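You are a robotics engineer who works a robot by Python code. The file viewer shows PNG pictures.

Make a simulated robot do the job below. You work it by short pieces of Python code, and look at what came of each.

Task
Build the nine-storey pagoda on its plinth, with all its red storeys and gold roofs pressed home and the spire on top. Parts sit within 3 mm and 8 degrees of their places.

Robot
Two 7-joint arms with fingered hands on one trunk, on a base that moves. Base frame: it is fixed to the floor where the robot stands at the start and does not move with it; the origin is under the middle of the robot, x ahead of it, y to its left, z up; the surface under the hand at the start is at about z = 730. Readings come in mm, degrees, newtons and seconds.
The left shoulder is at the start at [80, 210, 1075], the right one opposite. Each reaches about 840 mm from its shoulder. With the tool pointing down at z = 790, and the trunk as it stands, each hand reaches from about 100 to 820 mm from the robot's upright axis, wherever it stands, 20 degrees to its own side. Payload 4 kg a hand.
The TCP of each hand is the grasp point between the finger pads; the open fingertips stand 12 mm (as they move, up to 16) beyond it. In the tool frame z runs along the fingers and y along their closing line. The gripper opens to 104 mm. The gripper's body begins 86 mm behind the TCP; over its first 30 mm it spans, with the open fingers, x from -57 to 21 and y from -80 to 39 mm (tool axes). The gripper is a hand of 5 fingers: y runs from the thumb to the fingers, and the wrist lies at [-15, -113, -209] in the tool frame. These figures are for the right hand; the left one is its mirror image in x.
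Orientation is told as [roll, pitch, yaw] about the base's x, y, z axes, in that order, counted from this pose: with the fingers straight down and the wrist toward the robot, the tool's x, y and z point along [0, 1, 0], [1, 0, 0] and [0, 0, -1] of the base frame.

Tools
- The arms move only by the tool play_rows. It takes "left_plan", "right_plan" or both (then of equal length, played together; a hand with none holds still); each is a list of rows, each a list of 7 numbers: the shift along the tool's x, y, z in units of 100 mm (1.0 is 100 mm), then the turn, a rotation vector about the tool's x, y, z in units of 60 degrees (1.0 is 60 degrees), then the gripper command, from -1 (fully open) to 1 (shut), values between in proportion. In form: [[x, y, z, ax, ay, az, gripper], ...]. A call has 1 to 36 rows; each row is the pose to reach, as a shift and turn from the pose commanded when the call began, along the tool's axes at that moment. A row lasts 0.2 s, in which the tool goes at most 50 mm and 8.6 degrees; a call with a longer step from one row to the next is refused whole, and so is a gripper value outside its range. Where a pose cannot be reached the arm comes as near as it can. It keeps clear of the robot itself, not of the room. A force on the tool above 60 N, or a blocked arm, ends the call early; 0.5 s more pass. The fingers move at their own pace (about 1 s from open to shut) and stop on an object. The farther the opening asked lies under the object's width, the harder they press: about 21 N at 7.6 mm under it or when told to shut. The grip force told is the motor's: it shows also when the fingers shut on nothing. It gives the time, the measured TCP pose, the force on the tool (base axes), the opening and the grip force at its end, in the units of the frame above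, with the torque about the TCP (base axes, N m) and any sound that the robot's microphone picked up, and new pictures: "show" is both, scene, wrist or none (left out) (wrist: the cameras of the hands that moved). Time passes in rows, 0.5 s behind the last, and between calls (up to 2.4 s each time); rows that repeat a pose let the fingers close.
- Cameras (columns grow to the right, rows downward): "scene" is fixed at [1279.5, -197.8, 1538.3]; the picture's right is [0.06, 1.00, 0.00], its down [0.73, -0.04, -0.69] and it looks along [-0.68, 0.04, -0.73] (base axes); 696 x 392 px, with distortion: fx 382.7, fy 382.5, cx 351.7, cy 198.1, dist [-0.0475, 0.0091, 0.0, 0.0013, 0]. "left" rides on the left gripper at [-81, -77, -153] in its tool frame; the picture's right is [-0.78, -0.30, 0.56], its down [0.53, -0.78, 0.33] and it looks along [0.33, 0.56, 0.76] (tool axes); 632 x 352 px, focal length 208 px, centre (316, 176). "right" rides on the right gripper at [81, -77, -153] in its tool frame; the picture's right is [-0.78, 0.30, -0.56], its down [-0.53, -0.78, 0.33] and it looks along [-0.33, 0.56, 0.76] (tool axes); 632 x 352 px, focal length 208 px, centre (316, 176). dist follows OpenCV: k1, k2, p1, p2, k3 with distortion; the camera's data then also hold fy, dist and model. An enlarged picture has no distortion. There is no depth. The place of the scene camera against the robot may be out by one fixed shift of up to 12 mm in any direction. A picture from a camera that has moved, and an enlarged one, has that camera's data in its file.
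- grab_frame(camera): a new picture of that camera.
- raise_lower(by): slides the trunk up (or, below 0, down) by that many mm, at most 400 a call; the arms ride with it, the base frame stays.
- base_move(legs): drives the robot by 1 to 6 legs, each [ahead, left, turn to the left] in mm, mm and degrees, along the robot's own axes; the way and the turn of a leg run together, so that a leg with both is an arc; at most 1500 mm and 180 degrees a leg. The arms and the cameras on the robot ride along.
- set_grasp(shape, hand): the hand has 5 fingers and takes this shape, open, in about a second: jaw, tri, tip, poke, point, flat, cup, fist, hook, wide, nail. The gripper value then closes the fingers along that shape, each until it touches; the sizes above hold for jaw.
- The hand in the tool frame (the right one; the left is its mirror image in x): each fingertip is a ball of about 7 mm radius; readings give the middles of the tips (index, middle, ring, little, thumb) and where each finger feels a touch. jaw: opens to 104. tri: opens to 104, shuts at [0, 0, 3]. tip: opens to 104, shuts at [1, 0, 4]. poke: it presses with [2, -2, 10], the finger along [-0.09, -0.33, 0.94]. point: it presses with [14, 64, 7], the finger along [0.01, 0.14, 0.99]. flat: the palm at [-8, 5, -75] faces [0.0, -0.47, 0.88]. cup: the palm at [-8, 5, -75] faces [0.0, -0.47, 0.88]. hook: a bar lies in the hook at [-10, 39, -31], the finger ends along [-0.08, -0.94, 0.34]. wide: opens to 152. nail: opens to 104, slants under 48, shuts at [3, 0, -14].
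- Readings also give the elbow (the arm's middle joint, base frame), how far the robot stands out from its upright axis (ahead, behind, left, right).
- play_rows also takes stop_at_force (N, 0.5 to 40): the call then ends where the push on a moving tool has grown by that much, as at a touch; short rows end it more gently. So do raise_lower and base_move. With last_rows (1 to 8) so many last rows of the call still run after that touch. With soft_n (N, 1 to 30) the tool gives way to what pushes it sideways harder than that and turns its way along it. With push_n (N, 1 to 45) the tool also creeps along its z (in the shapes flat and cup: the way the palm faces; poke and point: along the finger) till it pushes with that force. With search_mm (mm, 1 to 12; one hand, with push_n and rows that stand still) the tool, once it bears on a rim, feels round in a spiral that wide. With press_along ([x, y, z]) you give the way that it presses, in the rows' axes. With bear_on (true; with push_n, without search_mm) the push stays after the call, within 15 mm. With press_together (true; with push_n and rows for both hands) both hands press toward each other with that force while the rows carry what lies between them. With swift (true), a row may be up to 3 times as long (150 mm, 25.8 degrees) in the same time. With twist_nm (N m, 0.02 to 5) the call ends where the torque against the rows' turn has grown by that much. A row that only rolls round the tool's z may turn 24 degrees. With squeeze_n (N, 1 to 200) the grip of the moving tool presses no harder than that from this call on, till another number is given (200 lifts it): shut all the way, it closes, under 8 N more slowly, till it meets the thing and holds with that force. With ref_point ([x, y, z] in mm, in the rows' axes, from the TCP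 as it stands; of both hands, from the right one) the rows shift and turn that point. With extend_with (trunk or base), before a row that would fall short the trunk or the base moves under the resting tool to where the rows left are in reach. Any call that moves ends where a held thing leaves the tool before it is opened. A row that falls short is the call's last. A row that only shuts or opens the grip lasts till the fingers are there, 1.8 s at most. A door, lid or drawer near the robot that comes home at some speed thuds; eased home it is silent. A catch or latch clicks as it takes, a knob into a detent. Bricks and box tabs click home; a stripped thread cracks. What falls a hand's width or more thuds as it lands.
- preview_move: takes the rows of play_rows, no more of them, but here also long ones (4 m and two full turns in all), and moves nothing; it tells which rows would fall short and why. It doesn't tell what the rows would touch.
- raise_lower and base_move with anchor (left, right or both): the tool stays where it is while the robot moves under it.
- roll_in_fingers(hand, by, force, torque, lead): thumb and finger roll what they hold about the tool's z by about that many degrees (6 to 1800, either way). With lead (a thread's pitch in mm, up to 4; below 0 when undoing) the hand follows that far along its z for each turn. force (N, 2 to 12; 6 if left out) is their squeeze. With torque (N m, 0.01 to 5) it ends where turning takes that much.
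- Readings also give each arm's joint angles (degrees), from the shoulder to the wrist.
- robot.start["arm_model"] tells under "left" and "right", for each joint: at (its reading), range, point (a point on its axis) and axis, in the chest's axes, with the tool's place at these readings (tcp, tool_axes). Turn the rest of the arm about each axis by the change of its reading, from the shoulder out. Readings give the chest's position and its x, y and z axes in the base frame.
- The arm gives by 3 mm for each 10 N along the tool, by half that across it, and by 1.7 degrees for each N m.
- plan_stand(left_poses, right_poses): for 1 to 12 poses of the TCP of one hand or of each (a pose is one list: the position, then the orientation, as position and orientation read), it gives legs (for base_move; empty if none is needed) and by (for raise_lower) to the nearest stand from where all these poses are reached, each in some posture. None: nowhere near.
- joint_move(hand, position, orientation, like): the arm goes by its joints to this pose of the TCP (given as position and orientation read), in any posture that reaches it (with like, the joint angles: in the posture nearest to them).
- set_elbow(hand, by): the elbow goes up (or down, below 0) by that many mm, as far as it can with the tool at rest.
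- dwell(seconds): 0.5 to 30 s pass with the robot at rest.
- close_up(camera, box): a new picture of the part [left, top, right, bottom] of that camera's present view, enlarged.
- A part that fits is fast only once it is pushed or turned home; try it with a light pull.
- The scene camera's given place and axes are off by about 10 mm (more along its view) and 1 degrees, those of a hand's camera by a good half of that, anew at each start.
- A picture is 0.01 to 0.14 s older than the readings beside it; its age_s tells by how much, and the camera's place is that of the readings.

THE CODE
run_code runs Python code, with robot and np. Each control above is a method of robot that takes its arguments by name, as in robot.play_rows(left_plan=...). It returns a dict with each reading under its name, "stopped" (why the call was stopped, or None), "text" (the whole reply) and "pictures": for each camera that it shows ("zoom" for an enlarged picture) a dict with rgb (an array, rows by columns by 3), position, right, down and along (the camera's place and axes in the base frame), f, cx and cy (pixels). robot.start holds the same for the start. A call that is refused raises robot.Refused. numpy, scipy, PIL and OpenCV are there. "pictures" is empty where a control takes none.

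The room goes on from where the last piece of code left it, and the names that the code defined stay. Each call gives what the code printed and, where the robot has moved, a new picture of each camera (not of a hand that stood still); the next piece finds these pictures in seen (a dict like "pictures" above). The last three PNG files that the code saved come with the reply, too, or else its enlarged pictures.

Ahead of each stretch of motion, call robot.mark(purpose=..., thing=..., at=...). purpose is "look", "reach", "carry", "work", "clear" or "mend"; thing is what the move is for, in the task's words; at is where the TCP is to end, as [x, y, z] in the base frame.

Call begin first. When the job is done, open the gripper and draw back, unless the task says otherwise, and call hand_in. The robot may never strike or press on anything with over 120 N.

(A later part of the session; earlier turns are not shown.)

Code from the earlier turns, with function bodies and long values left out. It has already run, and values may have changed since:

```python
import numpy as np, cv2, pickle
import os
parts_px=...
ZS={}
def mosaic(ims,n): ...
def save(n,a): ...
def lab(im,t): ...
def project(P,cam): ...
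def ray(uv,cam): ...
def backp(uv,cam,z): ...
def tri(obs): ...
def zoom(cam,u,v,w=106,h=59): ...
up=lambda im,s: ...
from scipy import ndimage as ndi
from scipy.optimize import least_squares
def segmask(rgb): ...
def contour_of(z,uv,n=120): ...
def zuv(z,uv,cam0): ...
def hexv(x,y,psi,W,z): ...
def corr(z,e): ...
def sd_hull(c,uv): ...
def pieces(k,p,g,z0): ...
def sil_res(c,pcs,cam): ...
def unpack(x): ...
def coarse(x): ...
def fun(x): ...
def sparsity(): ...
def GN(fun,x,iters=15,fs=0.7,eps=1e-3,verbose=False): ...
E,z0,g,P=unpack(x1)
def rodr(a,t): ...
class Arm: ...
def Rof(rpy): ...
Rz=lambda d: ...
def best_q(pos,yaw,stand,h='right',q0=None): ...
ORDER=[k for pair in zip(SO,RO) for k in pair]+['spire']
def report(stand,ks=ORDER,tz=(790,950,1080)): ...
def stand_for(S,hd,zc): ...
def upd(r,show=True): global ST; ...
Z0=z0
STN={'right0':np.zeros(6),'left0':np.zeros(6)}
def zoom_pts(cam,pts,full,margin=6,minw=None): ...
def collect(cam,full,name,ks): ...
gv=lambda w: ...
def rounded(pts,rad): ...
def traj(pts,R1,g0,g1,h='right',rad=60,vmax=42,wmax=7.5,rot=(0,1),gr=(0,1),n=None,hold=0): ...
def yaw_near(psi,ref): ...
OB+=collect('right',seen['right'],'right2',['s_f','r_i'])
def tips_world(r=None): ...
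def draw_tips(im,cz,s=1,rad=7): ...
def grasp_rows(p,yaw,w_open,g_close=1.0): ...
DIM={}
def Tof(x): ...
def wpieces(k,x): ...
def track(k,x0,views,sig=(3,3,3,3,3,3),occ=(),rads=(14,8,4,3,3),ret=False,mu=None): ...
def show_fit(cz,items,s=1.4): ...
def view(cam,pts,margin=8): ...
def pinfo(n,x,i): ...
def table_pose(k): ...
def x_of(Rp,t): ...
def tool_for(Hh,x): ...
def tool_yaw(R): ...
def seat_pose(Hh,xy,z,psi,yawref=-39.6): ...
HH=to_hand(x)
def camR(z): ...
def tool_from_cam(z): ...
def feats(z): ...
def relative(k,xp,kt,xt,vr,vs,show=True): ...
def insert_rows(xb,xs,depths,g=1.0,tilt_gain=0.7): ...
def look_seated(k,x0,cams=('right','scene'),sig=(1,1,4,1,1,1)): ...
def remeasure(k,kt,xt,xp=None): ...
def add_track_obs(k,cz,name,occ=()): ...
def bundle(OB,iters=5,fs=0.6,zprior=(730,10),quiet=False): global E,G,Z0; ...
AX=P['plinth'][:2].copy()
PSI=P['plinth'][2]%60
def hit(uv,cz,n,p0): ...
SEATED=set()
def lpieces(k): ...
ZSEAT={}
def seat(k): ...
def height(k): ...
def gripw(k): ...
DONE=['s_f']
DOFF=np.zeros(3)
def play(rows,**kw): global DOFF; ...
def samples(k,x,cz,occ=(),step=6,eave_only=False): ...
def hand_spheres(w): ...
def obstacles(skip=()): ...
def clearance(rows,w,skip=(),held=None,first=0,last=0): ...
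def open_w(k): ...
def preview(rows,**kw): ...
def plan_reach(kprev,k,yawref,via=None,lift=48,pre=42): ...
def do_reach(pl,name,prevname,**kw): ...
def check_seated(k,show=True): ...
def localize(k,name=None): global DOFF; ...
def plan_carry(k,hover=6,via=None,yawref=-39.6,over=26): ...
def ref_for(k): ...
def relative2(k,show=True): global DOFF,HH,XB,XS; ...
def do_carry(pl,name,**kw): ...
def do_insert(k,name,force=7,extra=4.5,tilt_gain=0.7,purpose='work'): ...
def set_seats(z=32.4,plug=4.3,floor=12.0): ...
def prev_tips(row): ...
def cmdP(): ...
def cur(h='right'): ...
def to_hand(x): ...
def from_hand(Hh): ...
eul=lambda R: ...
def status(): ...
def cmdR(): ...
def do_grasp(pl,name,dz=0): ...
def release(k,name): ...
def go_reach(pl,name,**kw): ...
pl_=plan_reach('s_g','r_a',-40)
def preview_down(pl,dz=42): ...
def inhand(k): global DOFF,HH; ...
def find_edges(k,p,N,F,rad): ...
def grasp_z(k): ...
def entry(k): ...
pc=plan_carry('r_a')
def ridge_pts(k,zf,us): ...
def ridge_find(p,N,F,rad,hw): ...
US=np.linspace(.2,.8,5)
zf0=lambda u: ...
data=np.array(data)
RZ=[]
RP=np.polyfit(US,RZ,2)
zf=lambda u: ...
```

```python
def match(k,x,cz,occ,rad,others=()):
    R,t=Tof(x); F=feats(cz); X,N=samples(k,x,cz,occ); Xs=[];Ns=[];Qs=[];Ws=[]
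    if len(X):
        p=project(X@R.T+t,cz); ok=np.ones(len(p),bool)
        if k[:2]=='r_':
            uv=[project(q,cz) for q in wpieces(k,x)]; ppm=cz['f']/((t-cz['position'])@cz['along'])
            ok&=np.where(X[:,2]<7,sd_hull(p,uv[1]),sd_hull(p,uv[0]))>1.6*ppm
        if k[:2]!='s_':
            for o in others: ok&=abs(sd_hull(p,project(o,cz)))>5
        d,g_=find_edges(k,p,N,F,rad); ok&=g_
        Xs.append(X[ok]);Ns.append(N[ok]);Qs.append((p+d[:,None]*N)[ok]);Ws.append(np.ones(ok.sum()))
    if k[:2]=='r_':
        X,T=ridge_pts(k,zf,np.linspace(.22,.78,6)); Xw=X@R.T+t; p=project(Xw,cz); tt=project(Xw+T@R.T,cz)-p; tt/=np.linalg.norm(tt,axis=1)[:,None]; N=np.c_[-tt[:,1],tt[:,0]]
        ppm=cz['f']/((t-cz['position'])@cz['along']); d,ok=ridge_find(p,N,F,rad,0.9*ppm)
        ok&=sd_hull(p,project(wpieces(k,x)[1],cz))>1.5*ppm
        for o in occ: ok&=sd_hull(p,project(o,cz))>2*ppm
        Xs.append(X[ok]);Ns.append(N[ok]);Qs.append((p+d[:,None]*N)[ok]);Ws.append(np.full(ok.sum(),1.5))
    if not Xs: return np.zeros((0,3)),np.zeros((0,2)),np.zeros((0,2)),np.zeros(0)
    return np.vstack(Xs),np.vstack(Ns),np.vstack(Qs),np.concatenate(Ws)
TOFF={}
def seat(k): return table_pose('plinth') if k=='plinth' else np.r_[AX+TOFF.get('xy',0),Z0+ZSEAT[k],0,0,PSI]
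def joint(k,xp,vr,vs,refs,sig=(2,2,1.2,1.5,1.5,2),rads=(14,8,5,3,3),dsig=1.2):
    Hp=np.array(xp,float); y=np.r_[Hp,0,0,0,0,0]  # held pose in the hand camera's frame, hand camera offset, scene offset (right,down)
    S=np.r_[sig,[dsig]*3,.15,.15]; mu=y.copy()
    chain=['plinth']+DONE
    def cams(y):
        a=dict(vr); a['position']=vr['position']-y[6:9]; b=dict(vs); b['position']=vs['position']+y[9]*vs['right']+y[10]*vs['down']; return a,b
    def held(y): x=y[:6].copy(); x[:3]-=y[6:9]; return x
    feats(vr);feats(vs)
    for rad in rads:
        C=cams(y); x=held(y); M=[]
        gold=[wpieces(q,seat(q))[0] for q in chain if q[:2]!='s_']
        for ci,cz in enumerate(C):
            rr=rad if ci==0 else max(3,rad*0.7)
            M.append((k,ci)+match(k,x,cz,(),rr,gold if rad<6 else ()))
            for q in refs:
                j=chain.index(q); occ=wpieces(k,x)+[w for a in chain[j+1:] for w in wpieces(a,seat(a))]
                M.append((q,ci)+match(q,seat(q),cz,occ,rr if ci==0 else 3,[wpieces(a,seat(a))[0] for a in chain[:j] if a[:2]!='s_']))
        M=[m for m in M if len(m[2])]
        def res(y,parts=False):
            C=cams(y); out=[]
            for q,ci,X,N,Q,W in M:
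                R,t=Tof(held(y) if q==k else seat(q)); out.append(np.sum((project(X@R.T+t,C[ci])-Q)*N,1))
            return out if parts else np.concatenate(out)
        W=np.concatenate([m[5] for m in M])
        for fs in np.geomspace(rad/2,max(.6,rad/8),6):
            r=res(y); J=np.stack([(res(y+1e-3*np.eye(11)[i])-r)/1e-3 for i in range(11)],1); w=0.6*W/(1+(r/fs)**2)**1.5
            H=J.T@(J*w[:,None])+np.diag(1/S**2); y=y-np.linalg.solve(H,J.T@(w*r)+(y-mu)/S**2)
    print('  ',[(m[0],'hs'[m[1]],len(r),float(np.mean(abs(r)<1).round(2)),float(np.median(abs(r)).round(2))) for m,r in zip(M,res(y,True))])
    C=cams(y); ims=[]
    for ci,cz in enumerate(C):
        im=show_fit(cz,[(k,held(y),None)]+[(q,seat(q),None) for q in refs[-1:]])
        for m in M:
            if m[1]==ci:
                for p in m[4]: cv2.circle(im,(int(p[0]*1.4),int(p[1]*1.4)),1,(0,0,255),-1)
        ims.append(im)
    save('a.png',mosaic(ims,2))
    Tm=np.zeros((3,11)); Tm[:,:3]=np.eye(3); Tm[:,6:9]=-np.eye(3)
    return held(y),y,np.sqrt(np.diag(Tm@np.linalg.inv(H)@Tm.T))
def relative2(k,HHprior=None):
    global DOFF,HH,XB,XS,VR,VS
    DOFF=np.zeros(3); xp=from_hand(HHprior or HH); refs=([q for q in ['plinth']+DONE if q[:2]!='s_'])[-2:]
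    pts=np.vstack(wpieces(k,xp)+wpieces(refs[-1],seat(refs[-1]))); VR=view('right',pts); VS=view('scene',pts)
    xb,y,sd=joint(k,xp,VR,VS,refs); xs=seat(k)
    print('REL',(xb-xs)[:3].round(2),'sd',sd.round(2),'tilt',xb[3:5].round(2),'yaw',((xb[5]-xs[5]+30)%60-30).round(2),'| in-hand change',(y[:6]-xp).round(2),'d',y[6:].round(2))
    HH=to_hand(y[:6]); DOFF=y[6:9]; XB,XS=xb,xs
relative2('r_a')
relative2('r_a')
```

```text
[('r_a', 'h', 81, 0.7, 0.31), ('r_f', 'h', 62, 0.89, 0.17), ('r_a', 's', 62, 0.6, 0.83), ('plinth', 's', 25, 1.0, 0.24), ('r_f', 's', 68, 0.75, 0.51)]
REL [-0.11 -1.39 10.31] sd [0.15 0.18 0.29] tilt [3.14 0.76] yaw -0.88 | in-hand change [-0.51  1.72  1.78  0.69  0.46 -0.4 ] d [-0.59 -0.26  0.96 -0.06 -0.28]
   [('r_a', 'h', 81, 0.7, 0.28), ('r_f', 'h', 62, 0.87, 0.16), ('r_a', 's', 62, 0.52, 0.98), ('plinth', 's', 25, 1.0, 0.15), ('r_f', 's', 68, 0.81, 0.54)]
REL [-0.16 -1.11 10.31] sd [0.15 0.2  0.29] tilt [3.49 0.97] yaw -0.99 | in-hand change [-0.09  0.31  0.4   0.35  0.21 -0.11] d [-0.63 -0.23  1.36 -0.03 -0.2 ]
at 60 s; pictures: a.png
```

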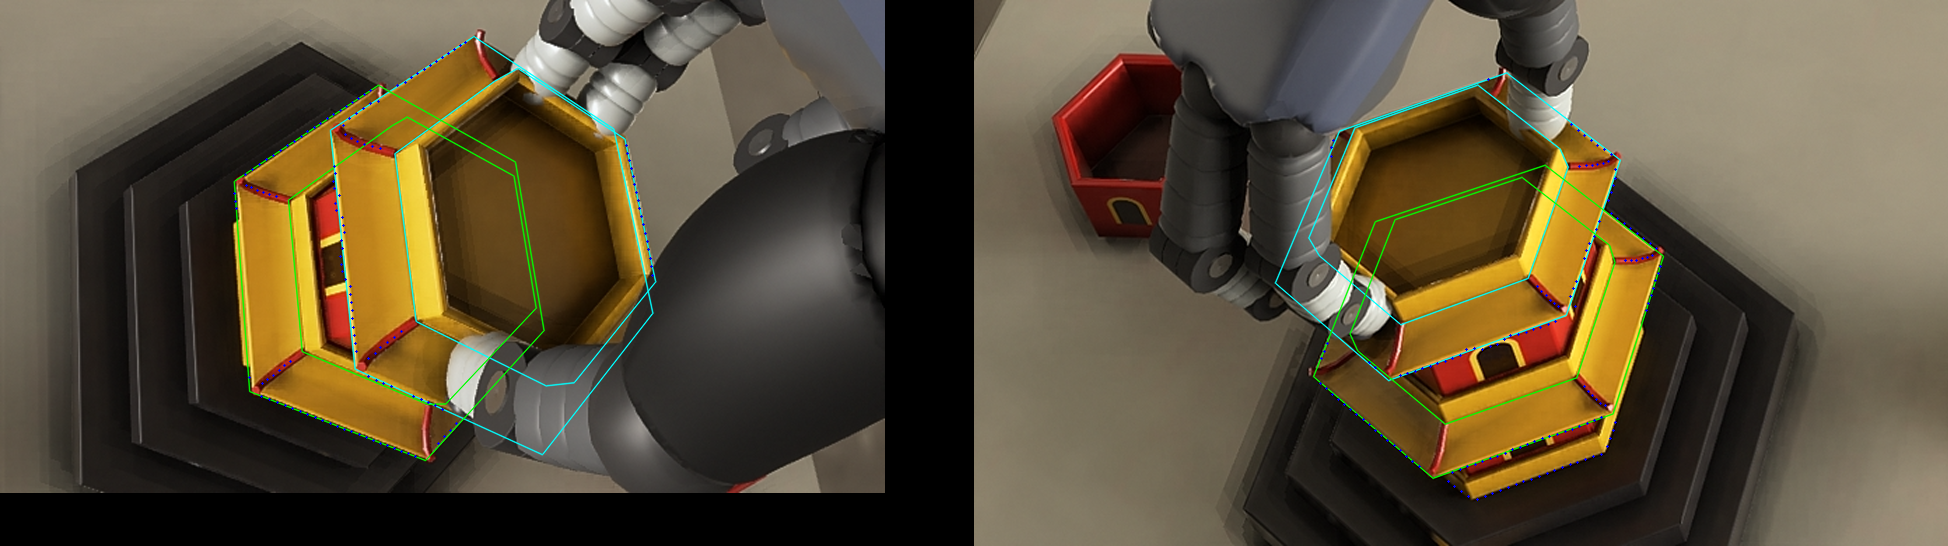

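```python
def edge_report(k,x,cz,occ=(),rad=4):
    X,N,Q,W=match(k,x,cz,occ,rad); R,t=Tof(x); r=np.sum((Q-project(X@R.T+t,cz))*N,1)
    az=np.degrees(np.arctan2(X[:,1],X[:,0]))+x[5]; out=[]
    for typ,m in (('eave',(W==1)&(X[:,2]<7)),('top',(W==1)&(X[:,2]>=7)),('ridge',W>1)):
        g_=np.round((az-x[5]-(30 if typ=='ridge' else 0))/60)%6
        for j in range(6):
            mm=m&(g_==j)
            if mm.sum()>2: out.append(f"{typ}@{(x[5]+60*j+(30 if typ=='ridge' else 0))%360:.0f}:{np.median(r[mm]):+.2f}({mm.sum()})")
    print(k,' '.join(out))
for kk in ('r_e','r_g','r_h','r_i'):
    v=view('scene',np.vstack(wpieces(kk,table_pose(kk)))); edge_report(kk,table_pose(kk),v)
occ=wpieces('r_a',XB)+wpieces('s_g',seat('s_g'))
edge_report('r_f',seat('r_f'),VS,occ); edge_report('r_a',XB,VS)
v2=dict(VR); v2['position']=VR['position']-DOFF
edge_report('r_f',seat('r_f'),v2,occ); edge_report('r_a',XB,v2)
save('b.png',mosaic([up(VS['rgb'][30:370,200:520],3),up(VR['rgb'][:340,150:490],3)],2))
```

```text
r_e eave@49:-1.56(11) eave@109:-1.37(12) eave@229:-0.53(10) eave@289:+0.97(12) eave@349:+1.10(15) top@169:-0.86(10) ridge@79:+0.54(5) ridge@259:-0.12(6) ridge@319:-0.28(3) ridge@19:+0.94(5)
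r_g eave@50:-1.65(13) eave@110:-1.22(13) eave@230:-0.52(11) eave@290:+0.76(13) eave@350:+0.63(15) ridge@80:+0.34(6)
r_h eave@31:+1.05(13) eave@91:+0.49(11) eave@151:-1.21(12) eave@211:-0.82(11) eave@271:+0.46(10) eave@331:+0.46(12) ridge@61:+0.89(6) ridge@121:+0.02(6)
r_i eave@64:-2.04(15) eave@124:-1.17(17) eave@184:-0.42(15) eave@244:+0.73(14) eave@304:+0.44(18) eave@4:+0.37(16) ridge@94:-0.19(5) ridge@214:+0.21(6)
r_f eave@20:+1.03(22) eave@80:+3.88(19) eave@140:+0.88(8) eave@260:-0.58(3) eave@320:+0.85(17) ridge@50:+0.83(6) ridge@110:-0.65(6)
r_a eave@19:+1.60(22) eave@79:+0.41(19) eave@139:-1.64(7) eave@259:-0.37(4) ridge@49:-0.07(6) ridge@109:+0.33(6)
r_f eave@20:+0.23(20) eave@80:+4.10(25) eave@140:+0.09(22) eave@200:-1.31(4) ridge@50:+0.09(6) ridge@110:-1.08(6)
r_a eave@19:-0.17(20) eave@79:-1.17(28) eave@139:-0.05(11) top@259:+0.04(17) ridge@49:+0.34(6) ridge@109:+0.21(6)
at 60 s; pictures: none, as the robot has not moved
```

```python
for kk in ('r_e','r_h','r_i'):
    v=corr(ZS[kk],E['scene']); print('old',end=' '); edge_report(kk,table_pose(kk),v)
    u,w_=parts_px[kk]; z=zoom('scene',u,w_); v=corr(z,E['scene']); print('new',end=' '); edge_report(kk,table_pose(kk),v)
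    print(z['f'],z['cx'],z['cy'],ZS[kk]['f'],ZS[kk]['cx'],ZS[kk]['cy'],z['position'])
    a=cv2.cvtColor(ZS[kk]['rgb'],cv2.COLOR_RGB2GRAY).astype(np.float32)[100:300,230:470]; b=cv2.cvtColor(z['rgb'],cv2.COLOR_RGB2GRAY).astype(np.float32)[100:300,230:470]
    print('shift',cv2.phaseCorrelate(a,b,cv2.createHanningWindow(a.shape[::-1],cv2.CV_32F)))
save('c.png',mosaic([up(ZS[kk]['rgb'][90:300,230:470],3),up(z['rgb'][90:300,230:470],3)],2))
```

```text
old r_e eave@49:-1.62(11) eave@109:-1.20(12) eave@229:-0.49(10) eave@289:+0.64(12) eave@349:+0.78(15) top@169:-0.77(10) ridge@79:-0.06(5) ridge@259:+0.15(3) ridge@19:+0.51(6)
new r_e eave@49:-1.62(11) eave@109:-1.21(12) eave@229:-0.47(10) eave@289:+0.67(12) eave@349:+0.82(15) top@169:-0.75(10) ridge@79:-0.06(5) ridge@259:+0.09(4) ridge@19:+0.77(5)
2279.5 -84.5 138.2 2279.5 -84.5 138.2 [1279.5 -197.8 1538.3]
shift ((0.002774422563206258, -0.0038154325226145147), 0.971976449807485)
old r_h eave@31:+0.66(13) eave@91:+0.33(12) eave@151:-1.18(12) eave@211:-0.80(13) eave@271:+0.44(11) eave@331:+0.82(13) ridge@61:+0.74(4) ridge@121:+0.13(6) ridge@301:+0.04(3)
new r_h eave@31:+1.00(13) eave@91:-1.46(12) eave@151:-1.18(12) eave@211:-0.82(12) eave@271:+0.40(11) eave@331:+0.36(13) ridge@61:+0.74(6) ridge@121:+0.15(6) ridge@301:+0.05(5)
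2250.0 542.7 -429.4 2250.0 542.7 -429.4 [1279.5 -197.8 1538.3]
shift ((-0.10830001064800854, 0.0046616528204310725), 0.8521169087092082)
old r_i eave@64:-2.07(15) eave@124:-1.20(18) eave@184:-0.51(16) eave@244:+0.47(15) eave@304:+0.66(18) eave@4:+0.74(17) ridge@94:+0.10(5) ridge@214:+0.01(6)
new r_i eave@64:-2.07(15) eave@124:-1.20(18) eave@184:-0.50(16) eave@244:+0.71(15) eave@304:+0.60(18) eave@4:+0.72(17) ridge@94:+0.11(5) ridge@214:+0.06(5)
2215.6 -263.4 -604.5 2215.6 -263.4 -604.5 [1279.5 -197.8 1538.3]
shift ((0.018070754577109938, -0.027473461902104646), 0.9716271721522013)
at 60 s; pictures: c.png
```

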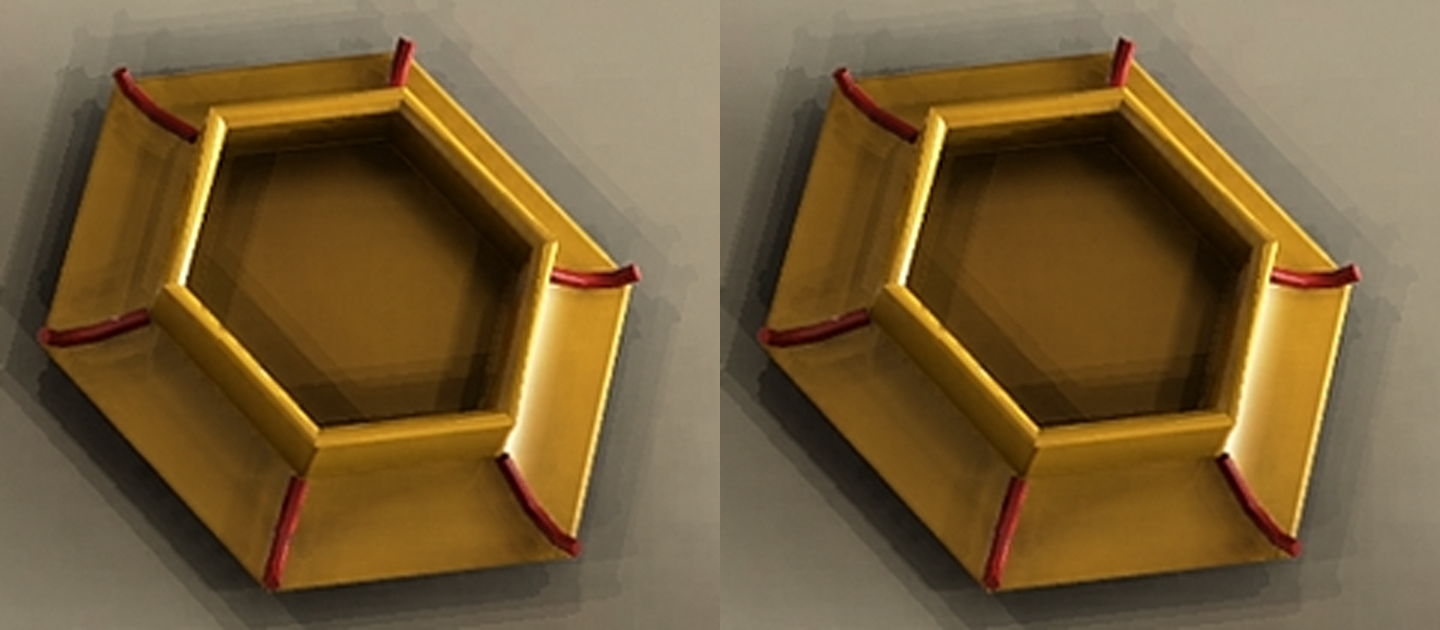

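```python
def feats(z):
    if '_f3' not in z:
        f=cv2.GaussianBlur(z['rgb'].astype(np.float32),(0,0),0.6); R,G_,B=f[...,0],f[...,1],f[...,2]
        z['_f3']=dict(red=1.35*(R-G_)/(R+G_+90),gold=1.35*(G_-B)/(G_+B+90),L=(R+G_)/2,rgb=z['rgb'].astype(np.float32))
    return z['_f3']
_fe=find_edges
def find_edges(k,p,N,F,rad):
    d,ok=_fe(k,p,N,F,rad)
    s=np.arange(-2.5,5.01,0.25); T=np.stack([-N[:,1],N[:,0]],1); C=0
    for a in (-3,-1.5,0,1.5,3):
        q=p[:,None,:]+(d[:,None]+s[None])[:,:,None]*N[:,None,:]+a*T[:,None,:]-0.5
        C=C+np.stack([ndi.map_coordinates(F['rgb'][...,c],[q[...,1],q[...,0]],order=1,mode='nearest') for c in range(3)],-1)/5
    bg=C[:,s>=4].mean(1); D=np.linalg.norm(C-bg[:,None],axis=2)
    for j in np.nonzero(ok)[0]:
        M=D[j,(s>=-2)&(s<=2)].max(); i=np.nonzero((D[j]>0.5*M)&(s<=3.5))[0]
        if M<18 or len(i)==0 or i[-1]>=len(s)-2: ok[j]=False; continue
        i=i[-1]; M=D[j,max(0,i-7):i+1].max(); i=np.nonzero((D[j]>0.5*M)&(s<=3.5))[0][-1]
        d[j]+=s[i]+0.25*np.clip((D[j,i]-0.5*M)/(D[j,i]-D[j,i+1]+1e-6),0,1)
    return d,ok
for kk in ('r_e','r_g','r_h','r_i','r_f','s_f','s_b','plinth'):
    SEATED.discard(kk); edge_report(kk,table_pose(kk),corr(ZS[kk],E['scene']))
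SEATED.add('s_f')
for o in OB:
    if o['st'] in('pre_r_f','pre_r_a','right4'): edge_report(o['k'],table_pose(o['k']),corr(o['z'],E['right']+STN[o['st']]),rad=12)
relative2('r_a'); relative2('r_a')
edge_report('r_f',seat('r_f'),VS,occ); edge_report('r_a',XB,VS)
v2=dict(VR); v2['position']=VR['position']-DOFF
edge_report('r_f',seat('r_f'),v2,occ); edge_report('r_a',XB,v2)
```

```text
r_e eave@49:-0.08(11) eave@109:+0.08(12) eave@229:-0.03(10) eave@289:-0.17(12) eave@349:-0.26(15) top@169:-0.36(10) ridge@79:-0.06(5) ridge@259:+0.15(3) ridge@19:+0.51(6)
r_g eave@50:-0.18(13) eave@110:+0.08(13) eave@230:-0.04(12) eave@290:-0.39(13) eave@350:-0.42(16) ridge@80:-0.01(6) ridge@260:+0.23(4)
r_h eave@31:-0.30(13) eave@91:-0.37(12) eave@151:-0.12(12) eave@211:-0.49(13) eave@271:-0.08(11) eave@331:-0.26(13) ridge@61:+0.74(4) ridge@121:+0.13(6) ridge@301:+0.04(3)
r_i eave@64:-0.28(15) eave@124:+0.03(18) eave@184:+0.10(16) eave@244:-0.26(15) eave@304:-0.36(18) eave@4:-0.24(17) ridge@94:+0.10(5) ridge@214:+0.01(6)
r_f eave@40:-0.12(18) eave@100:+0.08(14) eave@160:-0.01(3) eave@280:+1.99(14) eave@340:-0.61(18) ridge@70:+0.25(6) ridge@130:-0.09(5)
s_f eave@64:-0.41(14) eave@304:+0.28(15) eave@4:+0.35(14) top@64:-0.35(5) top@124:-0.30(14) top@184:+0.28(14) top@244:+0.61(13) top@304:+0.61(5)
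s_b eave@11:+0.97(9) eave@71:-0.14(7) eave@311:+0.56(7) top@131:-0.41(12) top@191:-0.06(9) top@251:+0.31(12)
plinth top@80:-0.39(12) top@140:-0.35(11) top@200:-0.23(13) top@260:-0.23(12) top@320:+0.02(13) top@20:+0.02(14)
plinth top@80:-1.08(26) top@140:-0.54(14) top@320:-1.11(5) top@20:-1.05(20)
r_h eave@31:-0.15(36) eave@211:-0.13(23) eave@271:+0.10(22) eave@331:+0.05(28)
r_f eave@40:+0.14(21) eave@100:+1.09(26) eave@160:+0.94(21) eave@220:-0.29(9) eave@340:-1.60(19) ridge@70:-0.85(6) ridge@130:+0.11(4) ridge@10:-1.52(3)
r_a eave@18:+4.34(21) eave@78:-1.09(26) eave@138:-6.74(20) eave@198:-4.66(11) eave@318:+3.94(19) ridge@48:+6.09(4) ridge@108:+5.22(6)
   [('r_a', 'h', 81, 0.81, 0.18), ('r_f', 'h', 62, 1.0, 0.14), ('r_a', 's', 62, 0.79, 0.25), ('plinth', 's', 25, 0.96, 0.11), ('r_f', 's', 69, 0.96, 0.24)]
REL [ 0.29 -0.96 10.7 ] sd [0.14 0.15 0.26] tilt [2.8  0.63] yaw -0.7 | in-hand change [ 0.33 -0.6  -0.53 -0.69 -0.34  0.3 ] d [-0.74 -0.97  0.44  0.11 -0.01]
   [('r_a', 'h', 82, 0.85, 0.18), ('r_f', 'h', 62, 0.98, 0.12), ('r_a', 's', 62, 0.77, 0.24), ('plinth', 's', 25, 0.96, 0.1), ('r_f', 's', 68, 0.96, 0.25)]
REL [ 0.29 -1.01 10.68] sd [0.14 0.15 0.26] tilt [2.7  0.59] yaw -0.64 | in-hand change [ 0.01 -0.06 -0.08 -0.1  -0.04  0.06] d [-0.74 -0.99  0.38  0.11 -0.01]
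r_f eave@20:+0.12(22) eave@80:+2.95(19) eave@140:-0.12(8) eave@320:+0.04(17) ridge@50:+0.82(6) ridge@110:-0.65(6)
r_a eave@20:+0.15(22) eave@80:-0.23(19) eave@140:-0.32(8) eave@260:+0.40(3) ridge@50:+0.44(6) ridge@110:-0.43(6)
r_f eave@20:+0.04(20) eave@80:+4.46(24) eave@140:-0.15(22) eave@200:-0.02(4) ridge@50:-0.12(6) ridge@110:-0.57(6)
r_a eave@20:+0.09(20) eave@80:+0.06(28) eave@140:+1.29(11) top@260:+0.16(17) ridge@50:+0.14(6) ridge@110:-0.26(6)
at 60 s; pictures: a.png
```

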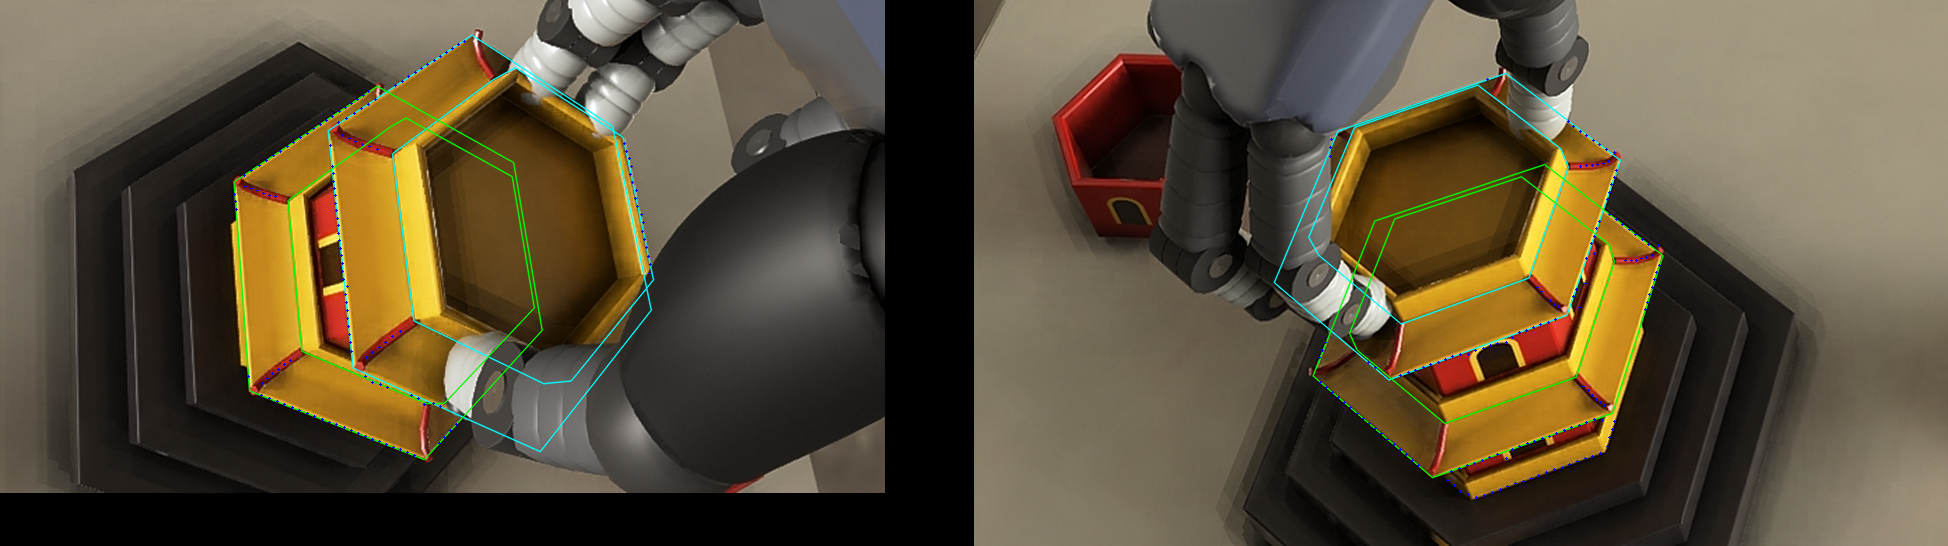

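```python
r=do_insert('r_a','second gold roof',tilt_gain=0.9); relative2('r_a')
```

```text
> 8 rows; stop: stopped in row 8 (right hand): the force on the tool changed by as much as was asked; the  | t 61.8 pos [833.8, -397.4, 848.1] [-1.9, -2.1, -41.5] F [1.1, 0.1, 0.8] w 44.6 gf 21.6 q [40.7, 51.1, -34.6, 59.7, 0.2, -74.7, 41.0] 
  {'right_touch': [[8.6, 26.7, 4.7], [-9.3, 25.9, 4.5], None, None, [0.8, -30.7, 3.0]], 'heard': 'snap'}
gap was 10.7 went down about 10.7 HEARD snap
   [('r_a', 'h', 83, 0.92, 0.19), ('plinth', 'h', 19, 1.0, 0.13), ('r_f', 'h', 74, 0.93, 0.17), ('r_a', 's', 60, 0.82, 0.21), ('plinth', 's', 25, 0.96, 0.2), ('r_f', 's', 65, 0.95, 0.33)]
REL [-0.12  0.02  0.12] sd [0.14 0.15 0.27] tilt [0.54 0.3 ] yaw -1.25 | in-hand change [-0.06  0.39  0.01  0.55 -0.14 -1.02] d [-0.15 -0.69  0.83  0.06 -0.1 ]
at 62 s; pictures: scene, right, a.png
```

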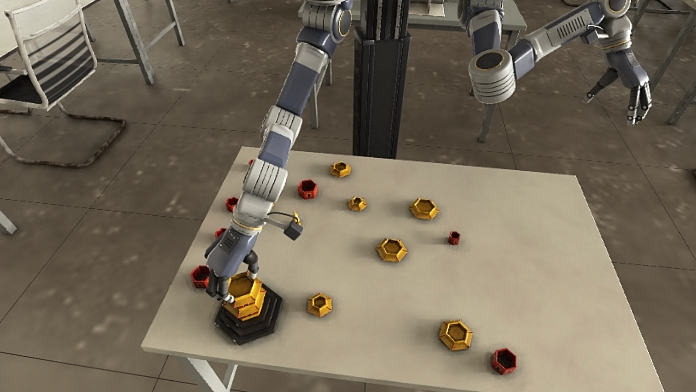

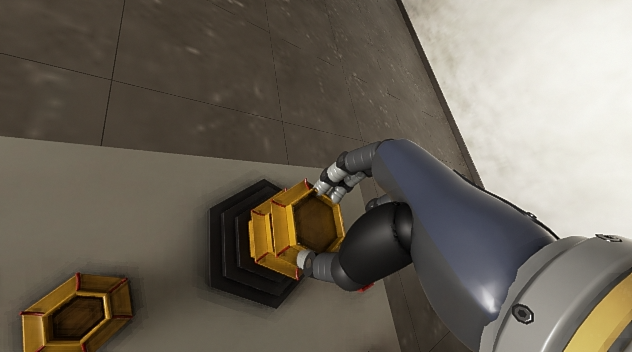

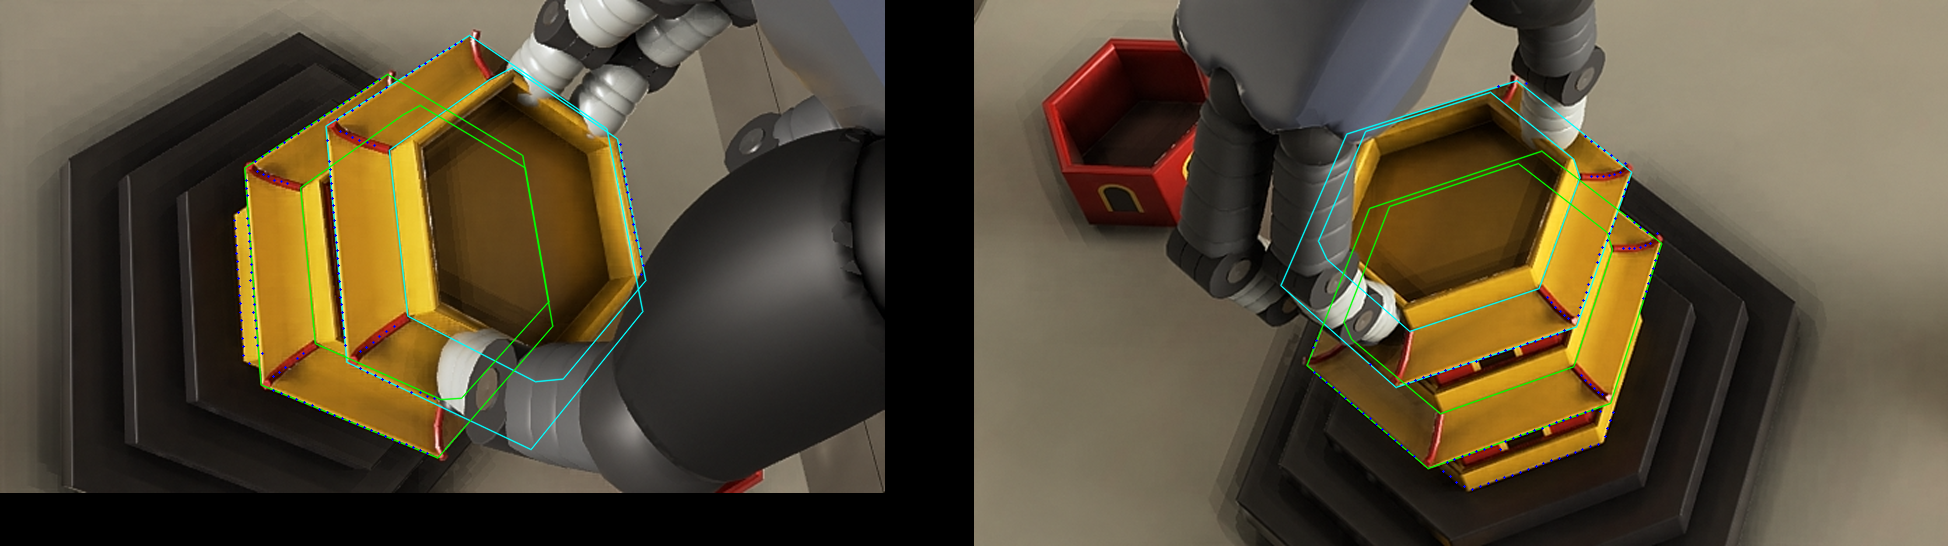

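```python
def track2(k,x0,views,sig,occ=(),rads=(6,4,3),others=()):
    x=np.array(x0,float); mu=x.copy(); sig=np.array(sig,float)
    for rad in rads:
        M=[(cz,)+match(k,x,cz,occ,rad,others) for cz in views]; W=np.concatenate([m[4] for m in M])
        def res(x):
            R,t=Tof(x); return np.concatenate([np.sum((project(X@R.T+t,cz)-q)*N,1) for cz,X,N,q,_ in M])
        for fs in np.geomspace(rad/2,max(.5,rad/8),6):
            r=res(x); J=np.stack([(res(x+1e-3*np.eye(6)[i])-r)/1e-3 for i in range(6)],1); w=0.6*W/(1+(r/fs)**2)**1.5
            H=J.T@(J*w[:,None])+np.diag(1/sig**2); x=x-np.linalg.solve(H,J.T@(w*r)+(x-mu)/sig**2)
    r=res(x); return x,dict(n=[len(m[1]) for m in M],inl=float(np.mean(abs(r)<1).round(2)),med=float(np.median(abs(r)).round(2)),sd=np.sqrt(np.diag(np.linalg.inv(H))).round(2),M=M)
MEAS={}
def check_seated(k):
    x0=seat(k); v=view('scene',np.vstack(wpieces(k,x0)),margin=10)
    oth=[wpieces(q,seat(q))[0] for q in ['plinth']+DONE if q[:2]!='s_' and q!=k]
    x,i=track2(k,x0,[v],(.15,.15,3,.1,.1,2),others=oth); pinfo('seated(z only) '+k,x-x0,i)
    x2,i2=track2(k,x0,[v],(2,2,.2,1,1,2),others=oth); pinfo('seated(xy,tilt)',x2-x0,i2); MEAS[k]=(x-x0,x2-x0)
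    return show_fit(v,[(k,x,i)])
def next_part(kprev,nprev,k,name,yawref,**kw):
    global pl_
    release(kprev,nprev); pl_=plan_reach(kprev,k,yawref,**kw); t=preview_down(pl_)
    c=clearance(pl_['rows'],max(gripw(kprev)+16,open_w(k)),first=2.5)
    if t.startswith('every row') and c[0][1][0]>=12: go_reach(pl_,name); print('elbow',ST['right_elbow']); return True
    print('NOT GOING',t); return False
next_part('r_a','second gold roof','s_b','third red storey',-45)
```

```text
> 1 rows; stop:  | t 63.3 pos [833.7, -397.6, 847.9] [-1.9, -2.2, -41.5] F [-0.4, -0.2, 0.1] w 73.3 gf 0.1 q [40.7, 51.1, -34.6, 59.8, 0.2, -74.7, 41.0] 
  {'left_mean force': [-0.21, -0.12, 0.13], 'right_mean force': [0.22, -0.07, 0.5]}
s_b yaw -48.6 rows 14 clear [('s_b', (28, 14.0, 1)), ('r_a', (32, 2.5, 0)), ('spire', (39, 11.0, 2))] every row is in reach
> 14 rows; stop:  | t 68.0 pos [449.9, -277.0, 796.4] [0.0, -0.2, -48.6] F [0.2, 0.1, 0.1] w 69.6 gf 0.0 q [20.7, -37.0, -8.1, 135.3, -30.9, -71.8, 45.9] 
  {}
on table s_b [-0.26 -0.74 -0.26  0.    0.01 -0.12] n [129] inl 0.95 med 0.15 sd [0.06 0.13 0.23 0.1  0.1  0.24]
seated(z only) r_a [ 0.05 -0.1   0.38  0.    0.02 -1.19] n [101] inl 0.88 med 0.35 sd [0.14 0.09 0.28 0.1  0.1  0.2 ]
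seated(xy,tilt) [-0.28 -0.32  0.   -0.09  0.44 -1.21] n [102] inl 0.8 med 0.23 sd [0.18 0.12 0.2  0.36 0.31 0.21]
at [ 448.5 -275.8  796.1] aim [ 449.4 -277.8  797.4]
elbow [68.8, -173.8, 941.3]
at 68 s; pictures: scene, right, b.png
```

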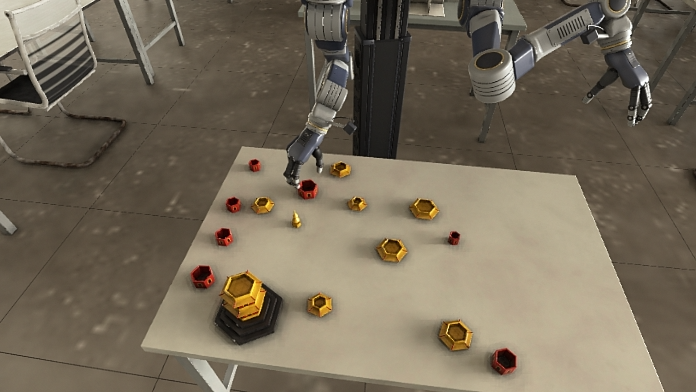

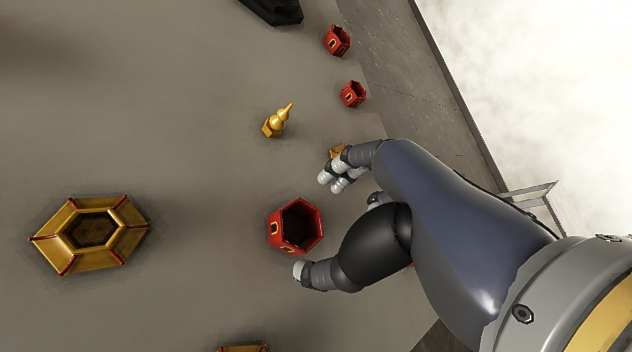

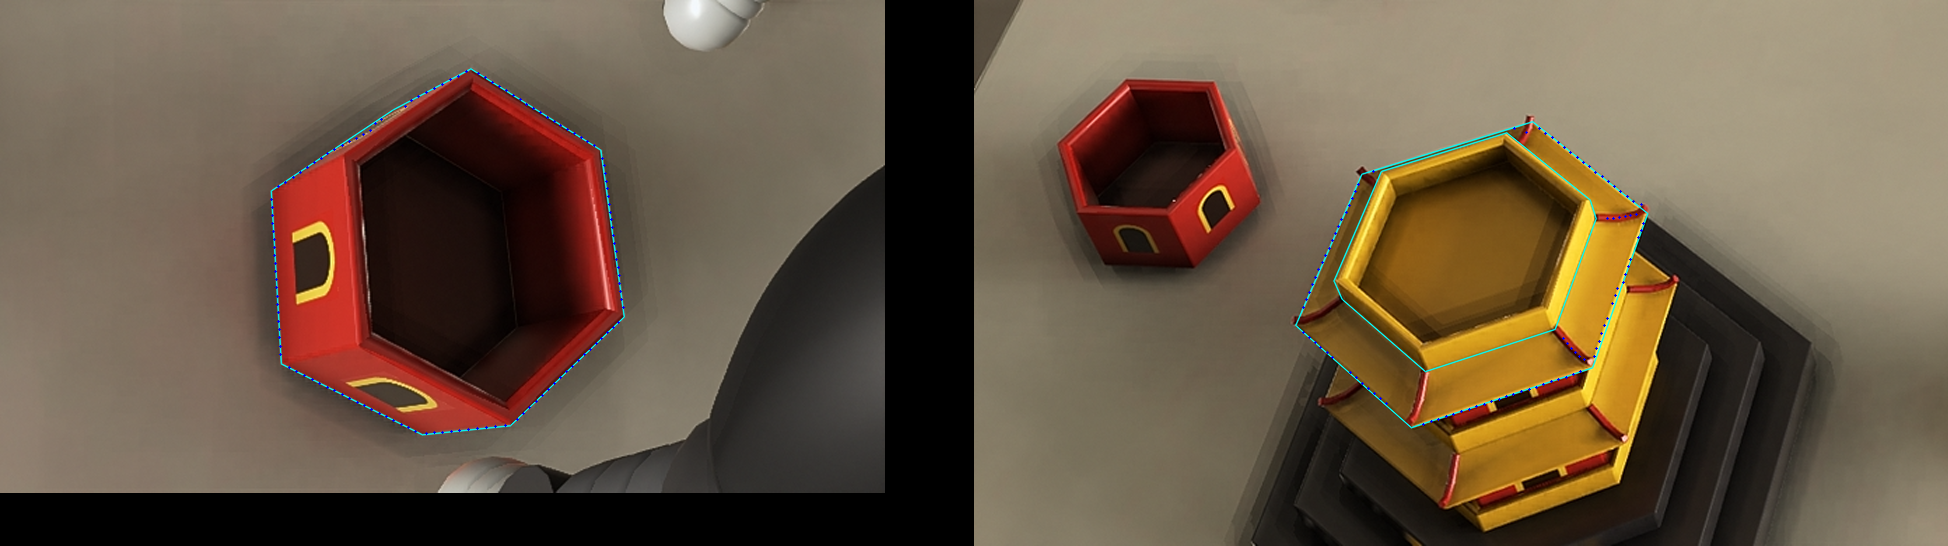

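```python
SOFF={'s_f':np.zeros(6),'r_f':np.array([0.1,0,-0.1,0,0,0.2]),'s_g':np.array([0,-0.05,0,0,0,0.1]),'r_a':np.array([-0.1,-0.12,0.22,0,0,-1.2])}
def nominal(k): return np.r_[AX,Z0+ZSEAT[k],0,0,PSI]
def seat(k):
    if k=='plinth': return table_pose('plinth')
    if k in SOFF: return nominal(k)+SOFF[k]
    o=SOFF[[q for q in ORDER if q in SOFF][-1]].copy(); o[3:5]=0; o[5]-=np.clip(o[5],-.5,.5)
    return nominal(k)+o
def plan_carry(k,hover=6,via=None,yawref=-39.6,over=26):
    p,_=cur(); xs=seat(k)
    ph,Rh=seat_pose(HH,xs[:2],xs[2]+entry(k)+hover,xs[5],yawref)
    top=ph+[0,0,over]; dv=top-p; dist=np.linalg.norm(dv[:2]); u=np.r_[dv[:2],0]/dist
    a=p+[0,0,75]
    if via is not None: pts=[a]+[np.array(v,float) for v in via]+[top,ph]; rad=[45]+[100]*len(via)+[24]
    elif top[2]-a[2]>25:
        a=p+[0,0,75+max(0,min(top[2]-a[2],(top[2]-a[2])-(dist-150)*1.2))]
        pts=[a,top-u*min(110,dist*0.6),top,ph]; rad=[50,90,24]
    else: pts=[a,top,ph]; rad=[50,24]
    rows=traj(pts,Rh,1,1,rad=rad,rot=(0.15,0.85))
    c=clearance(rows,gripw(k),skip=[k],held=(k,HH),last=2.5); t=preview(rows)
    print(k,'rows',len(rows),'clear',c,t)
    return dict(k=k,rows=rows,ph=ph,ok=t.startswith('every row') and c[0][1][0]>=10)
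def do_grasp(pl,name,dz=0):
    k=pl['k']; tg=np.r_[P[k][:2],Z0+grasp_z(k)+dz]-Rof([0,0,pl['yw']])@[0,-0.7,0]
    rows=traj([tg],Rof([0,0,pl['yw']]),gv(open_w(k)),gv(open_w(k)),vmax=18)
    rows+=[rows[-1][:6]+[1.0]]*(2 if k[:2]=='r_' else 1)
    robot.mark(purpose='reach',thing=name,at=[float(a) for a in tg])
    r=play(rows); print('  tips',[r['right_fingertips'][j] for j in (0,1,4)])
    inhand(k); tc=r.get('right_touch') or [None]*5
    return r['right_gripper_force']>15 and all(tc[j] is not None for j in (0,1,4))
def pick_and_carry(name,**kw):
    global pc
    if not do_grasp(pl_,name): print('GRIP NOT SURE'); return
    os.replace('a.png','c.png'); pc=plan_carry(pl_['k'],**kw)
    if pc['ok']: do_carry(pc,name)
    else: print('NOT CARRYING')
pick_and_carry('third red storey')
```

```text
> 5 rows; stop:  | t 70.6 pos [449.7, -278.9, 755.8] [0.0, -0.2, -48.6] F [0.3, 0.2, 0.0] w 44.8 gf 20.7 q [20.9, -38.1, -6.6, 128.1, -31.2, -63.9, 49.3] 
  {'right_touch': [[9.7, 23.5, 3.2], [-8.4, 22.5, 3.7], None, None, [0.3, -26.8, 3.3]]}
  tips [[9.6, 27.8, 3.5], [-9.2, 28.1, 4.2], [0.4, -32.4, 4.0]]
hand  [ 0.11 -0.15  1.19 -0.03  0.01  0.39] n [95] inl 0.86 med 0.17 sd [0.08 0.17 0.23 0.29 0.27 0.32]
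scene [-0.71  0.83  0.04 -0.02  0.03 -0.1 ] n [42] inl 0.88 med 0.21 sd [0.39 0.19 0.29 0.29 0.29 1.01]
in hand [-0.23 -1.88 25.33] d [ 0.81 -0.98  1.16]
s_b rows 15 clear [('r_a', (32, 12.5, 17)), ('spire', (32, 4.75, 17)), ('s_g', (47, 11.75, 17))] every row is in reach
> 15 rows; stop:  | t 74.8 pos [833.5, -399.7, 879.1] [0.0, 0.2, -40.7] F [0.1, 0.5, -0.7] w 40.3 gf 21.2 q [25.9, 50.6, -1.2, 61.0, -14.6, -77.8, 24.7] 
  {'right_touch': [[7.7, 24.2, 4.0], [-9.1, 23.8, 4.2], None, None, [-0.6, -25.7, 3.0]]}
   [('s_b', 'h', 88, 0.89, 0.14), ('r_f', 'h', 53, 1.0, 0.22), ('r_a', 'h', 81, 0.7, 0.28), ('s_b', 's', 70, 0.86, 0.32), ('r_f', 's', 66, 0.97, 0.33), ('r_a', 's', 74, 0.84, 0.49)]
REL [-1.03 -2.93 13.99] sd [0.12 0.19 0.22] tilt [-0.04  1.3 ] yaw -0.27 | in-hand change [-0.26 -0.74 -0.83 -0.05  1.4  -0.13] d [ 0.23 -0.69 -0.04  0.13  0.04]
at 75 s; pictures: scene, right, c.png, a.png
```

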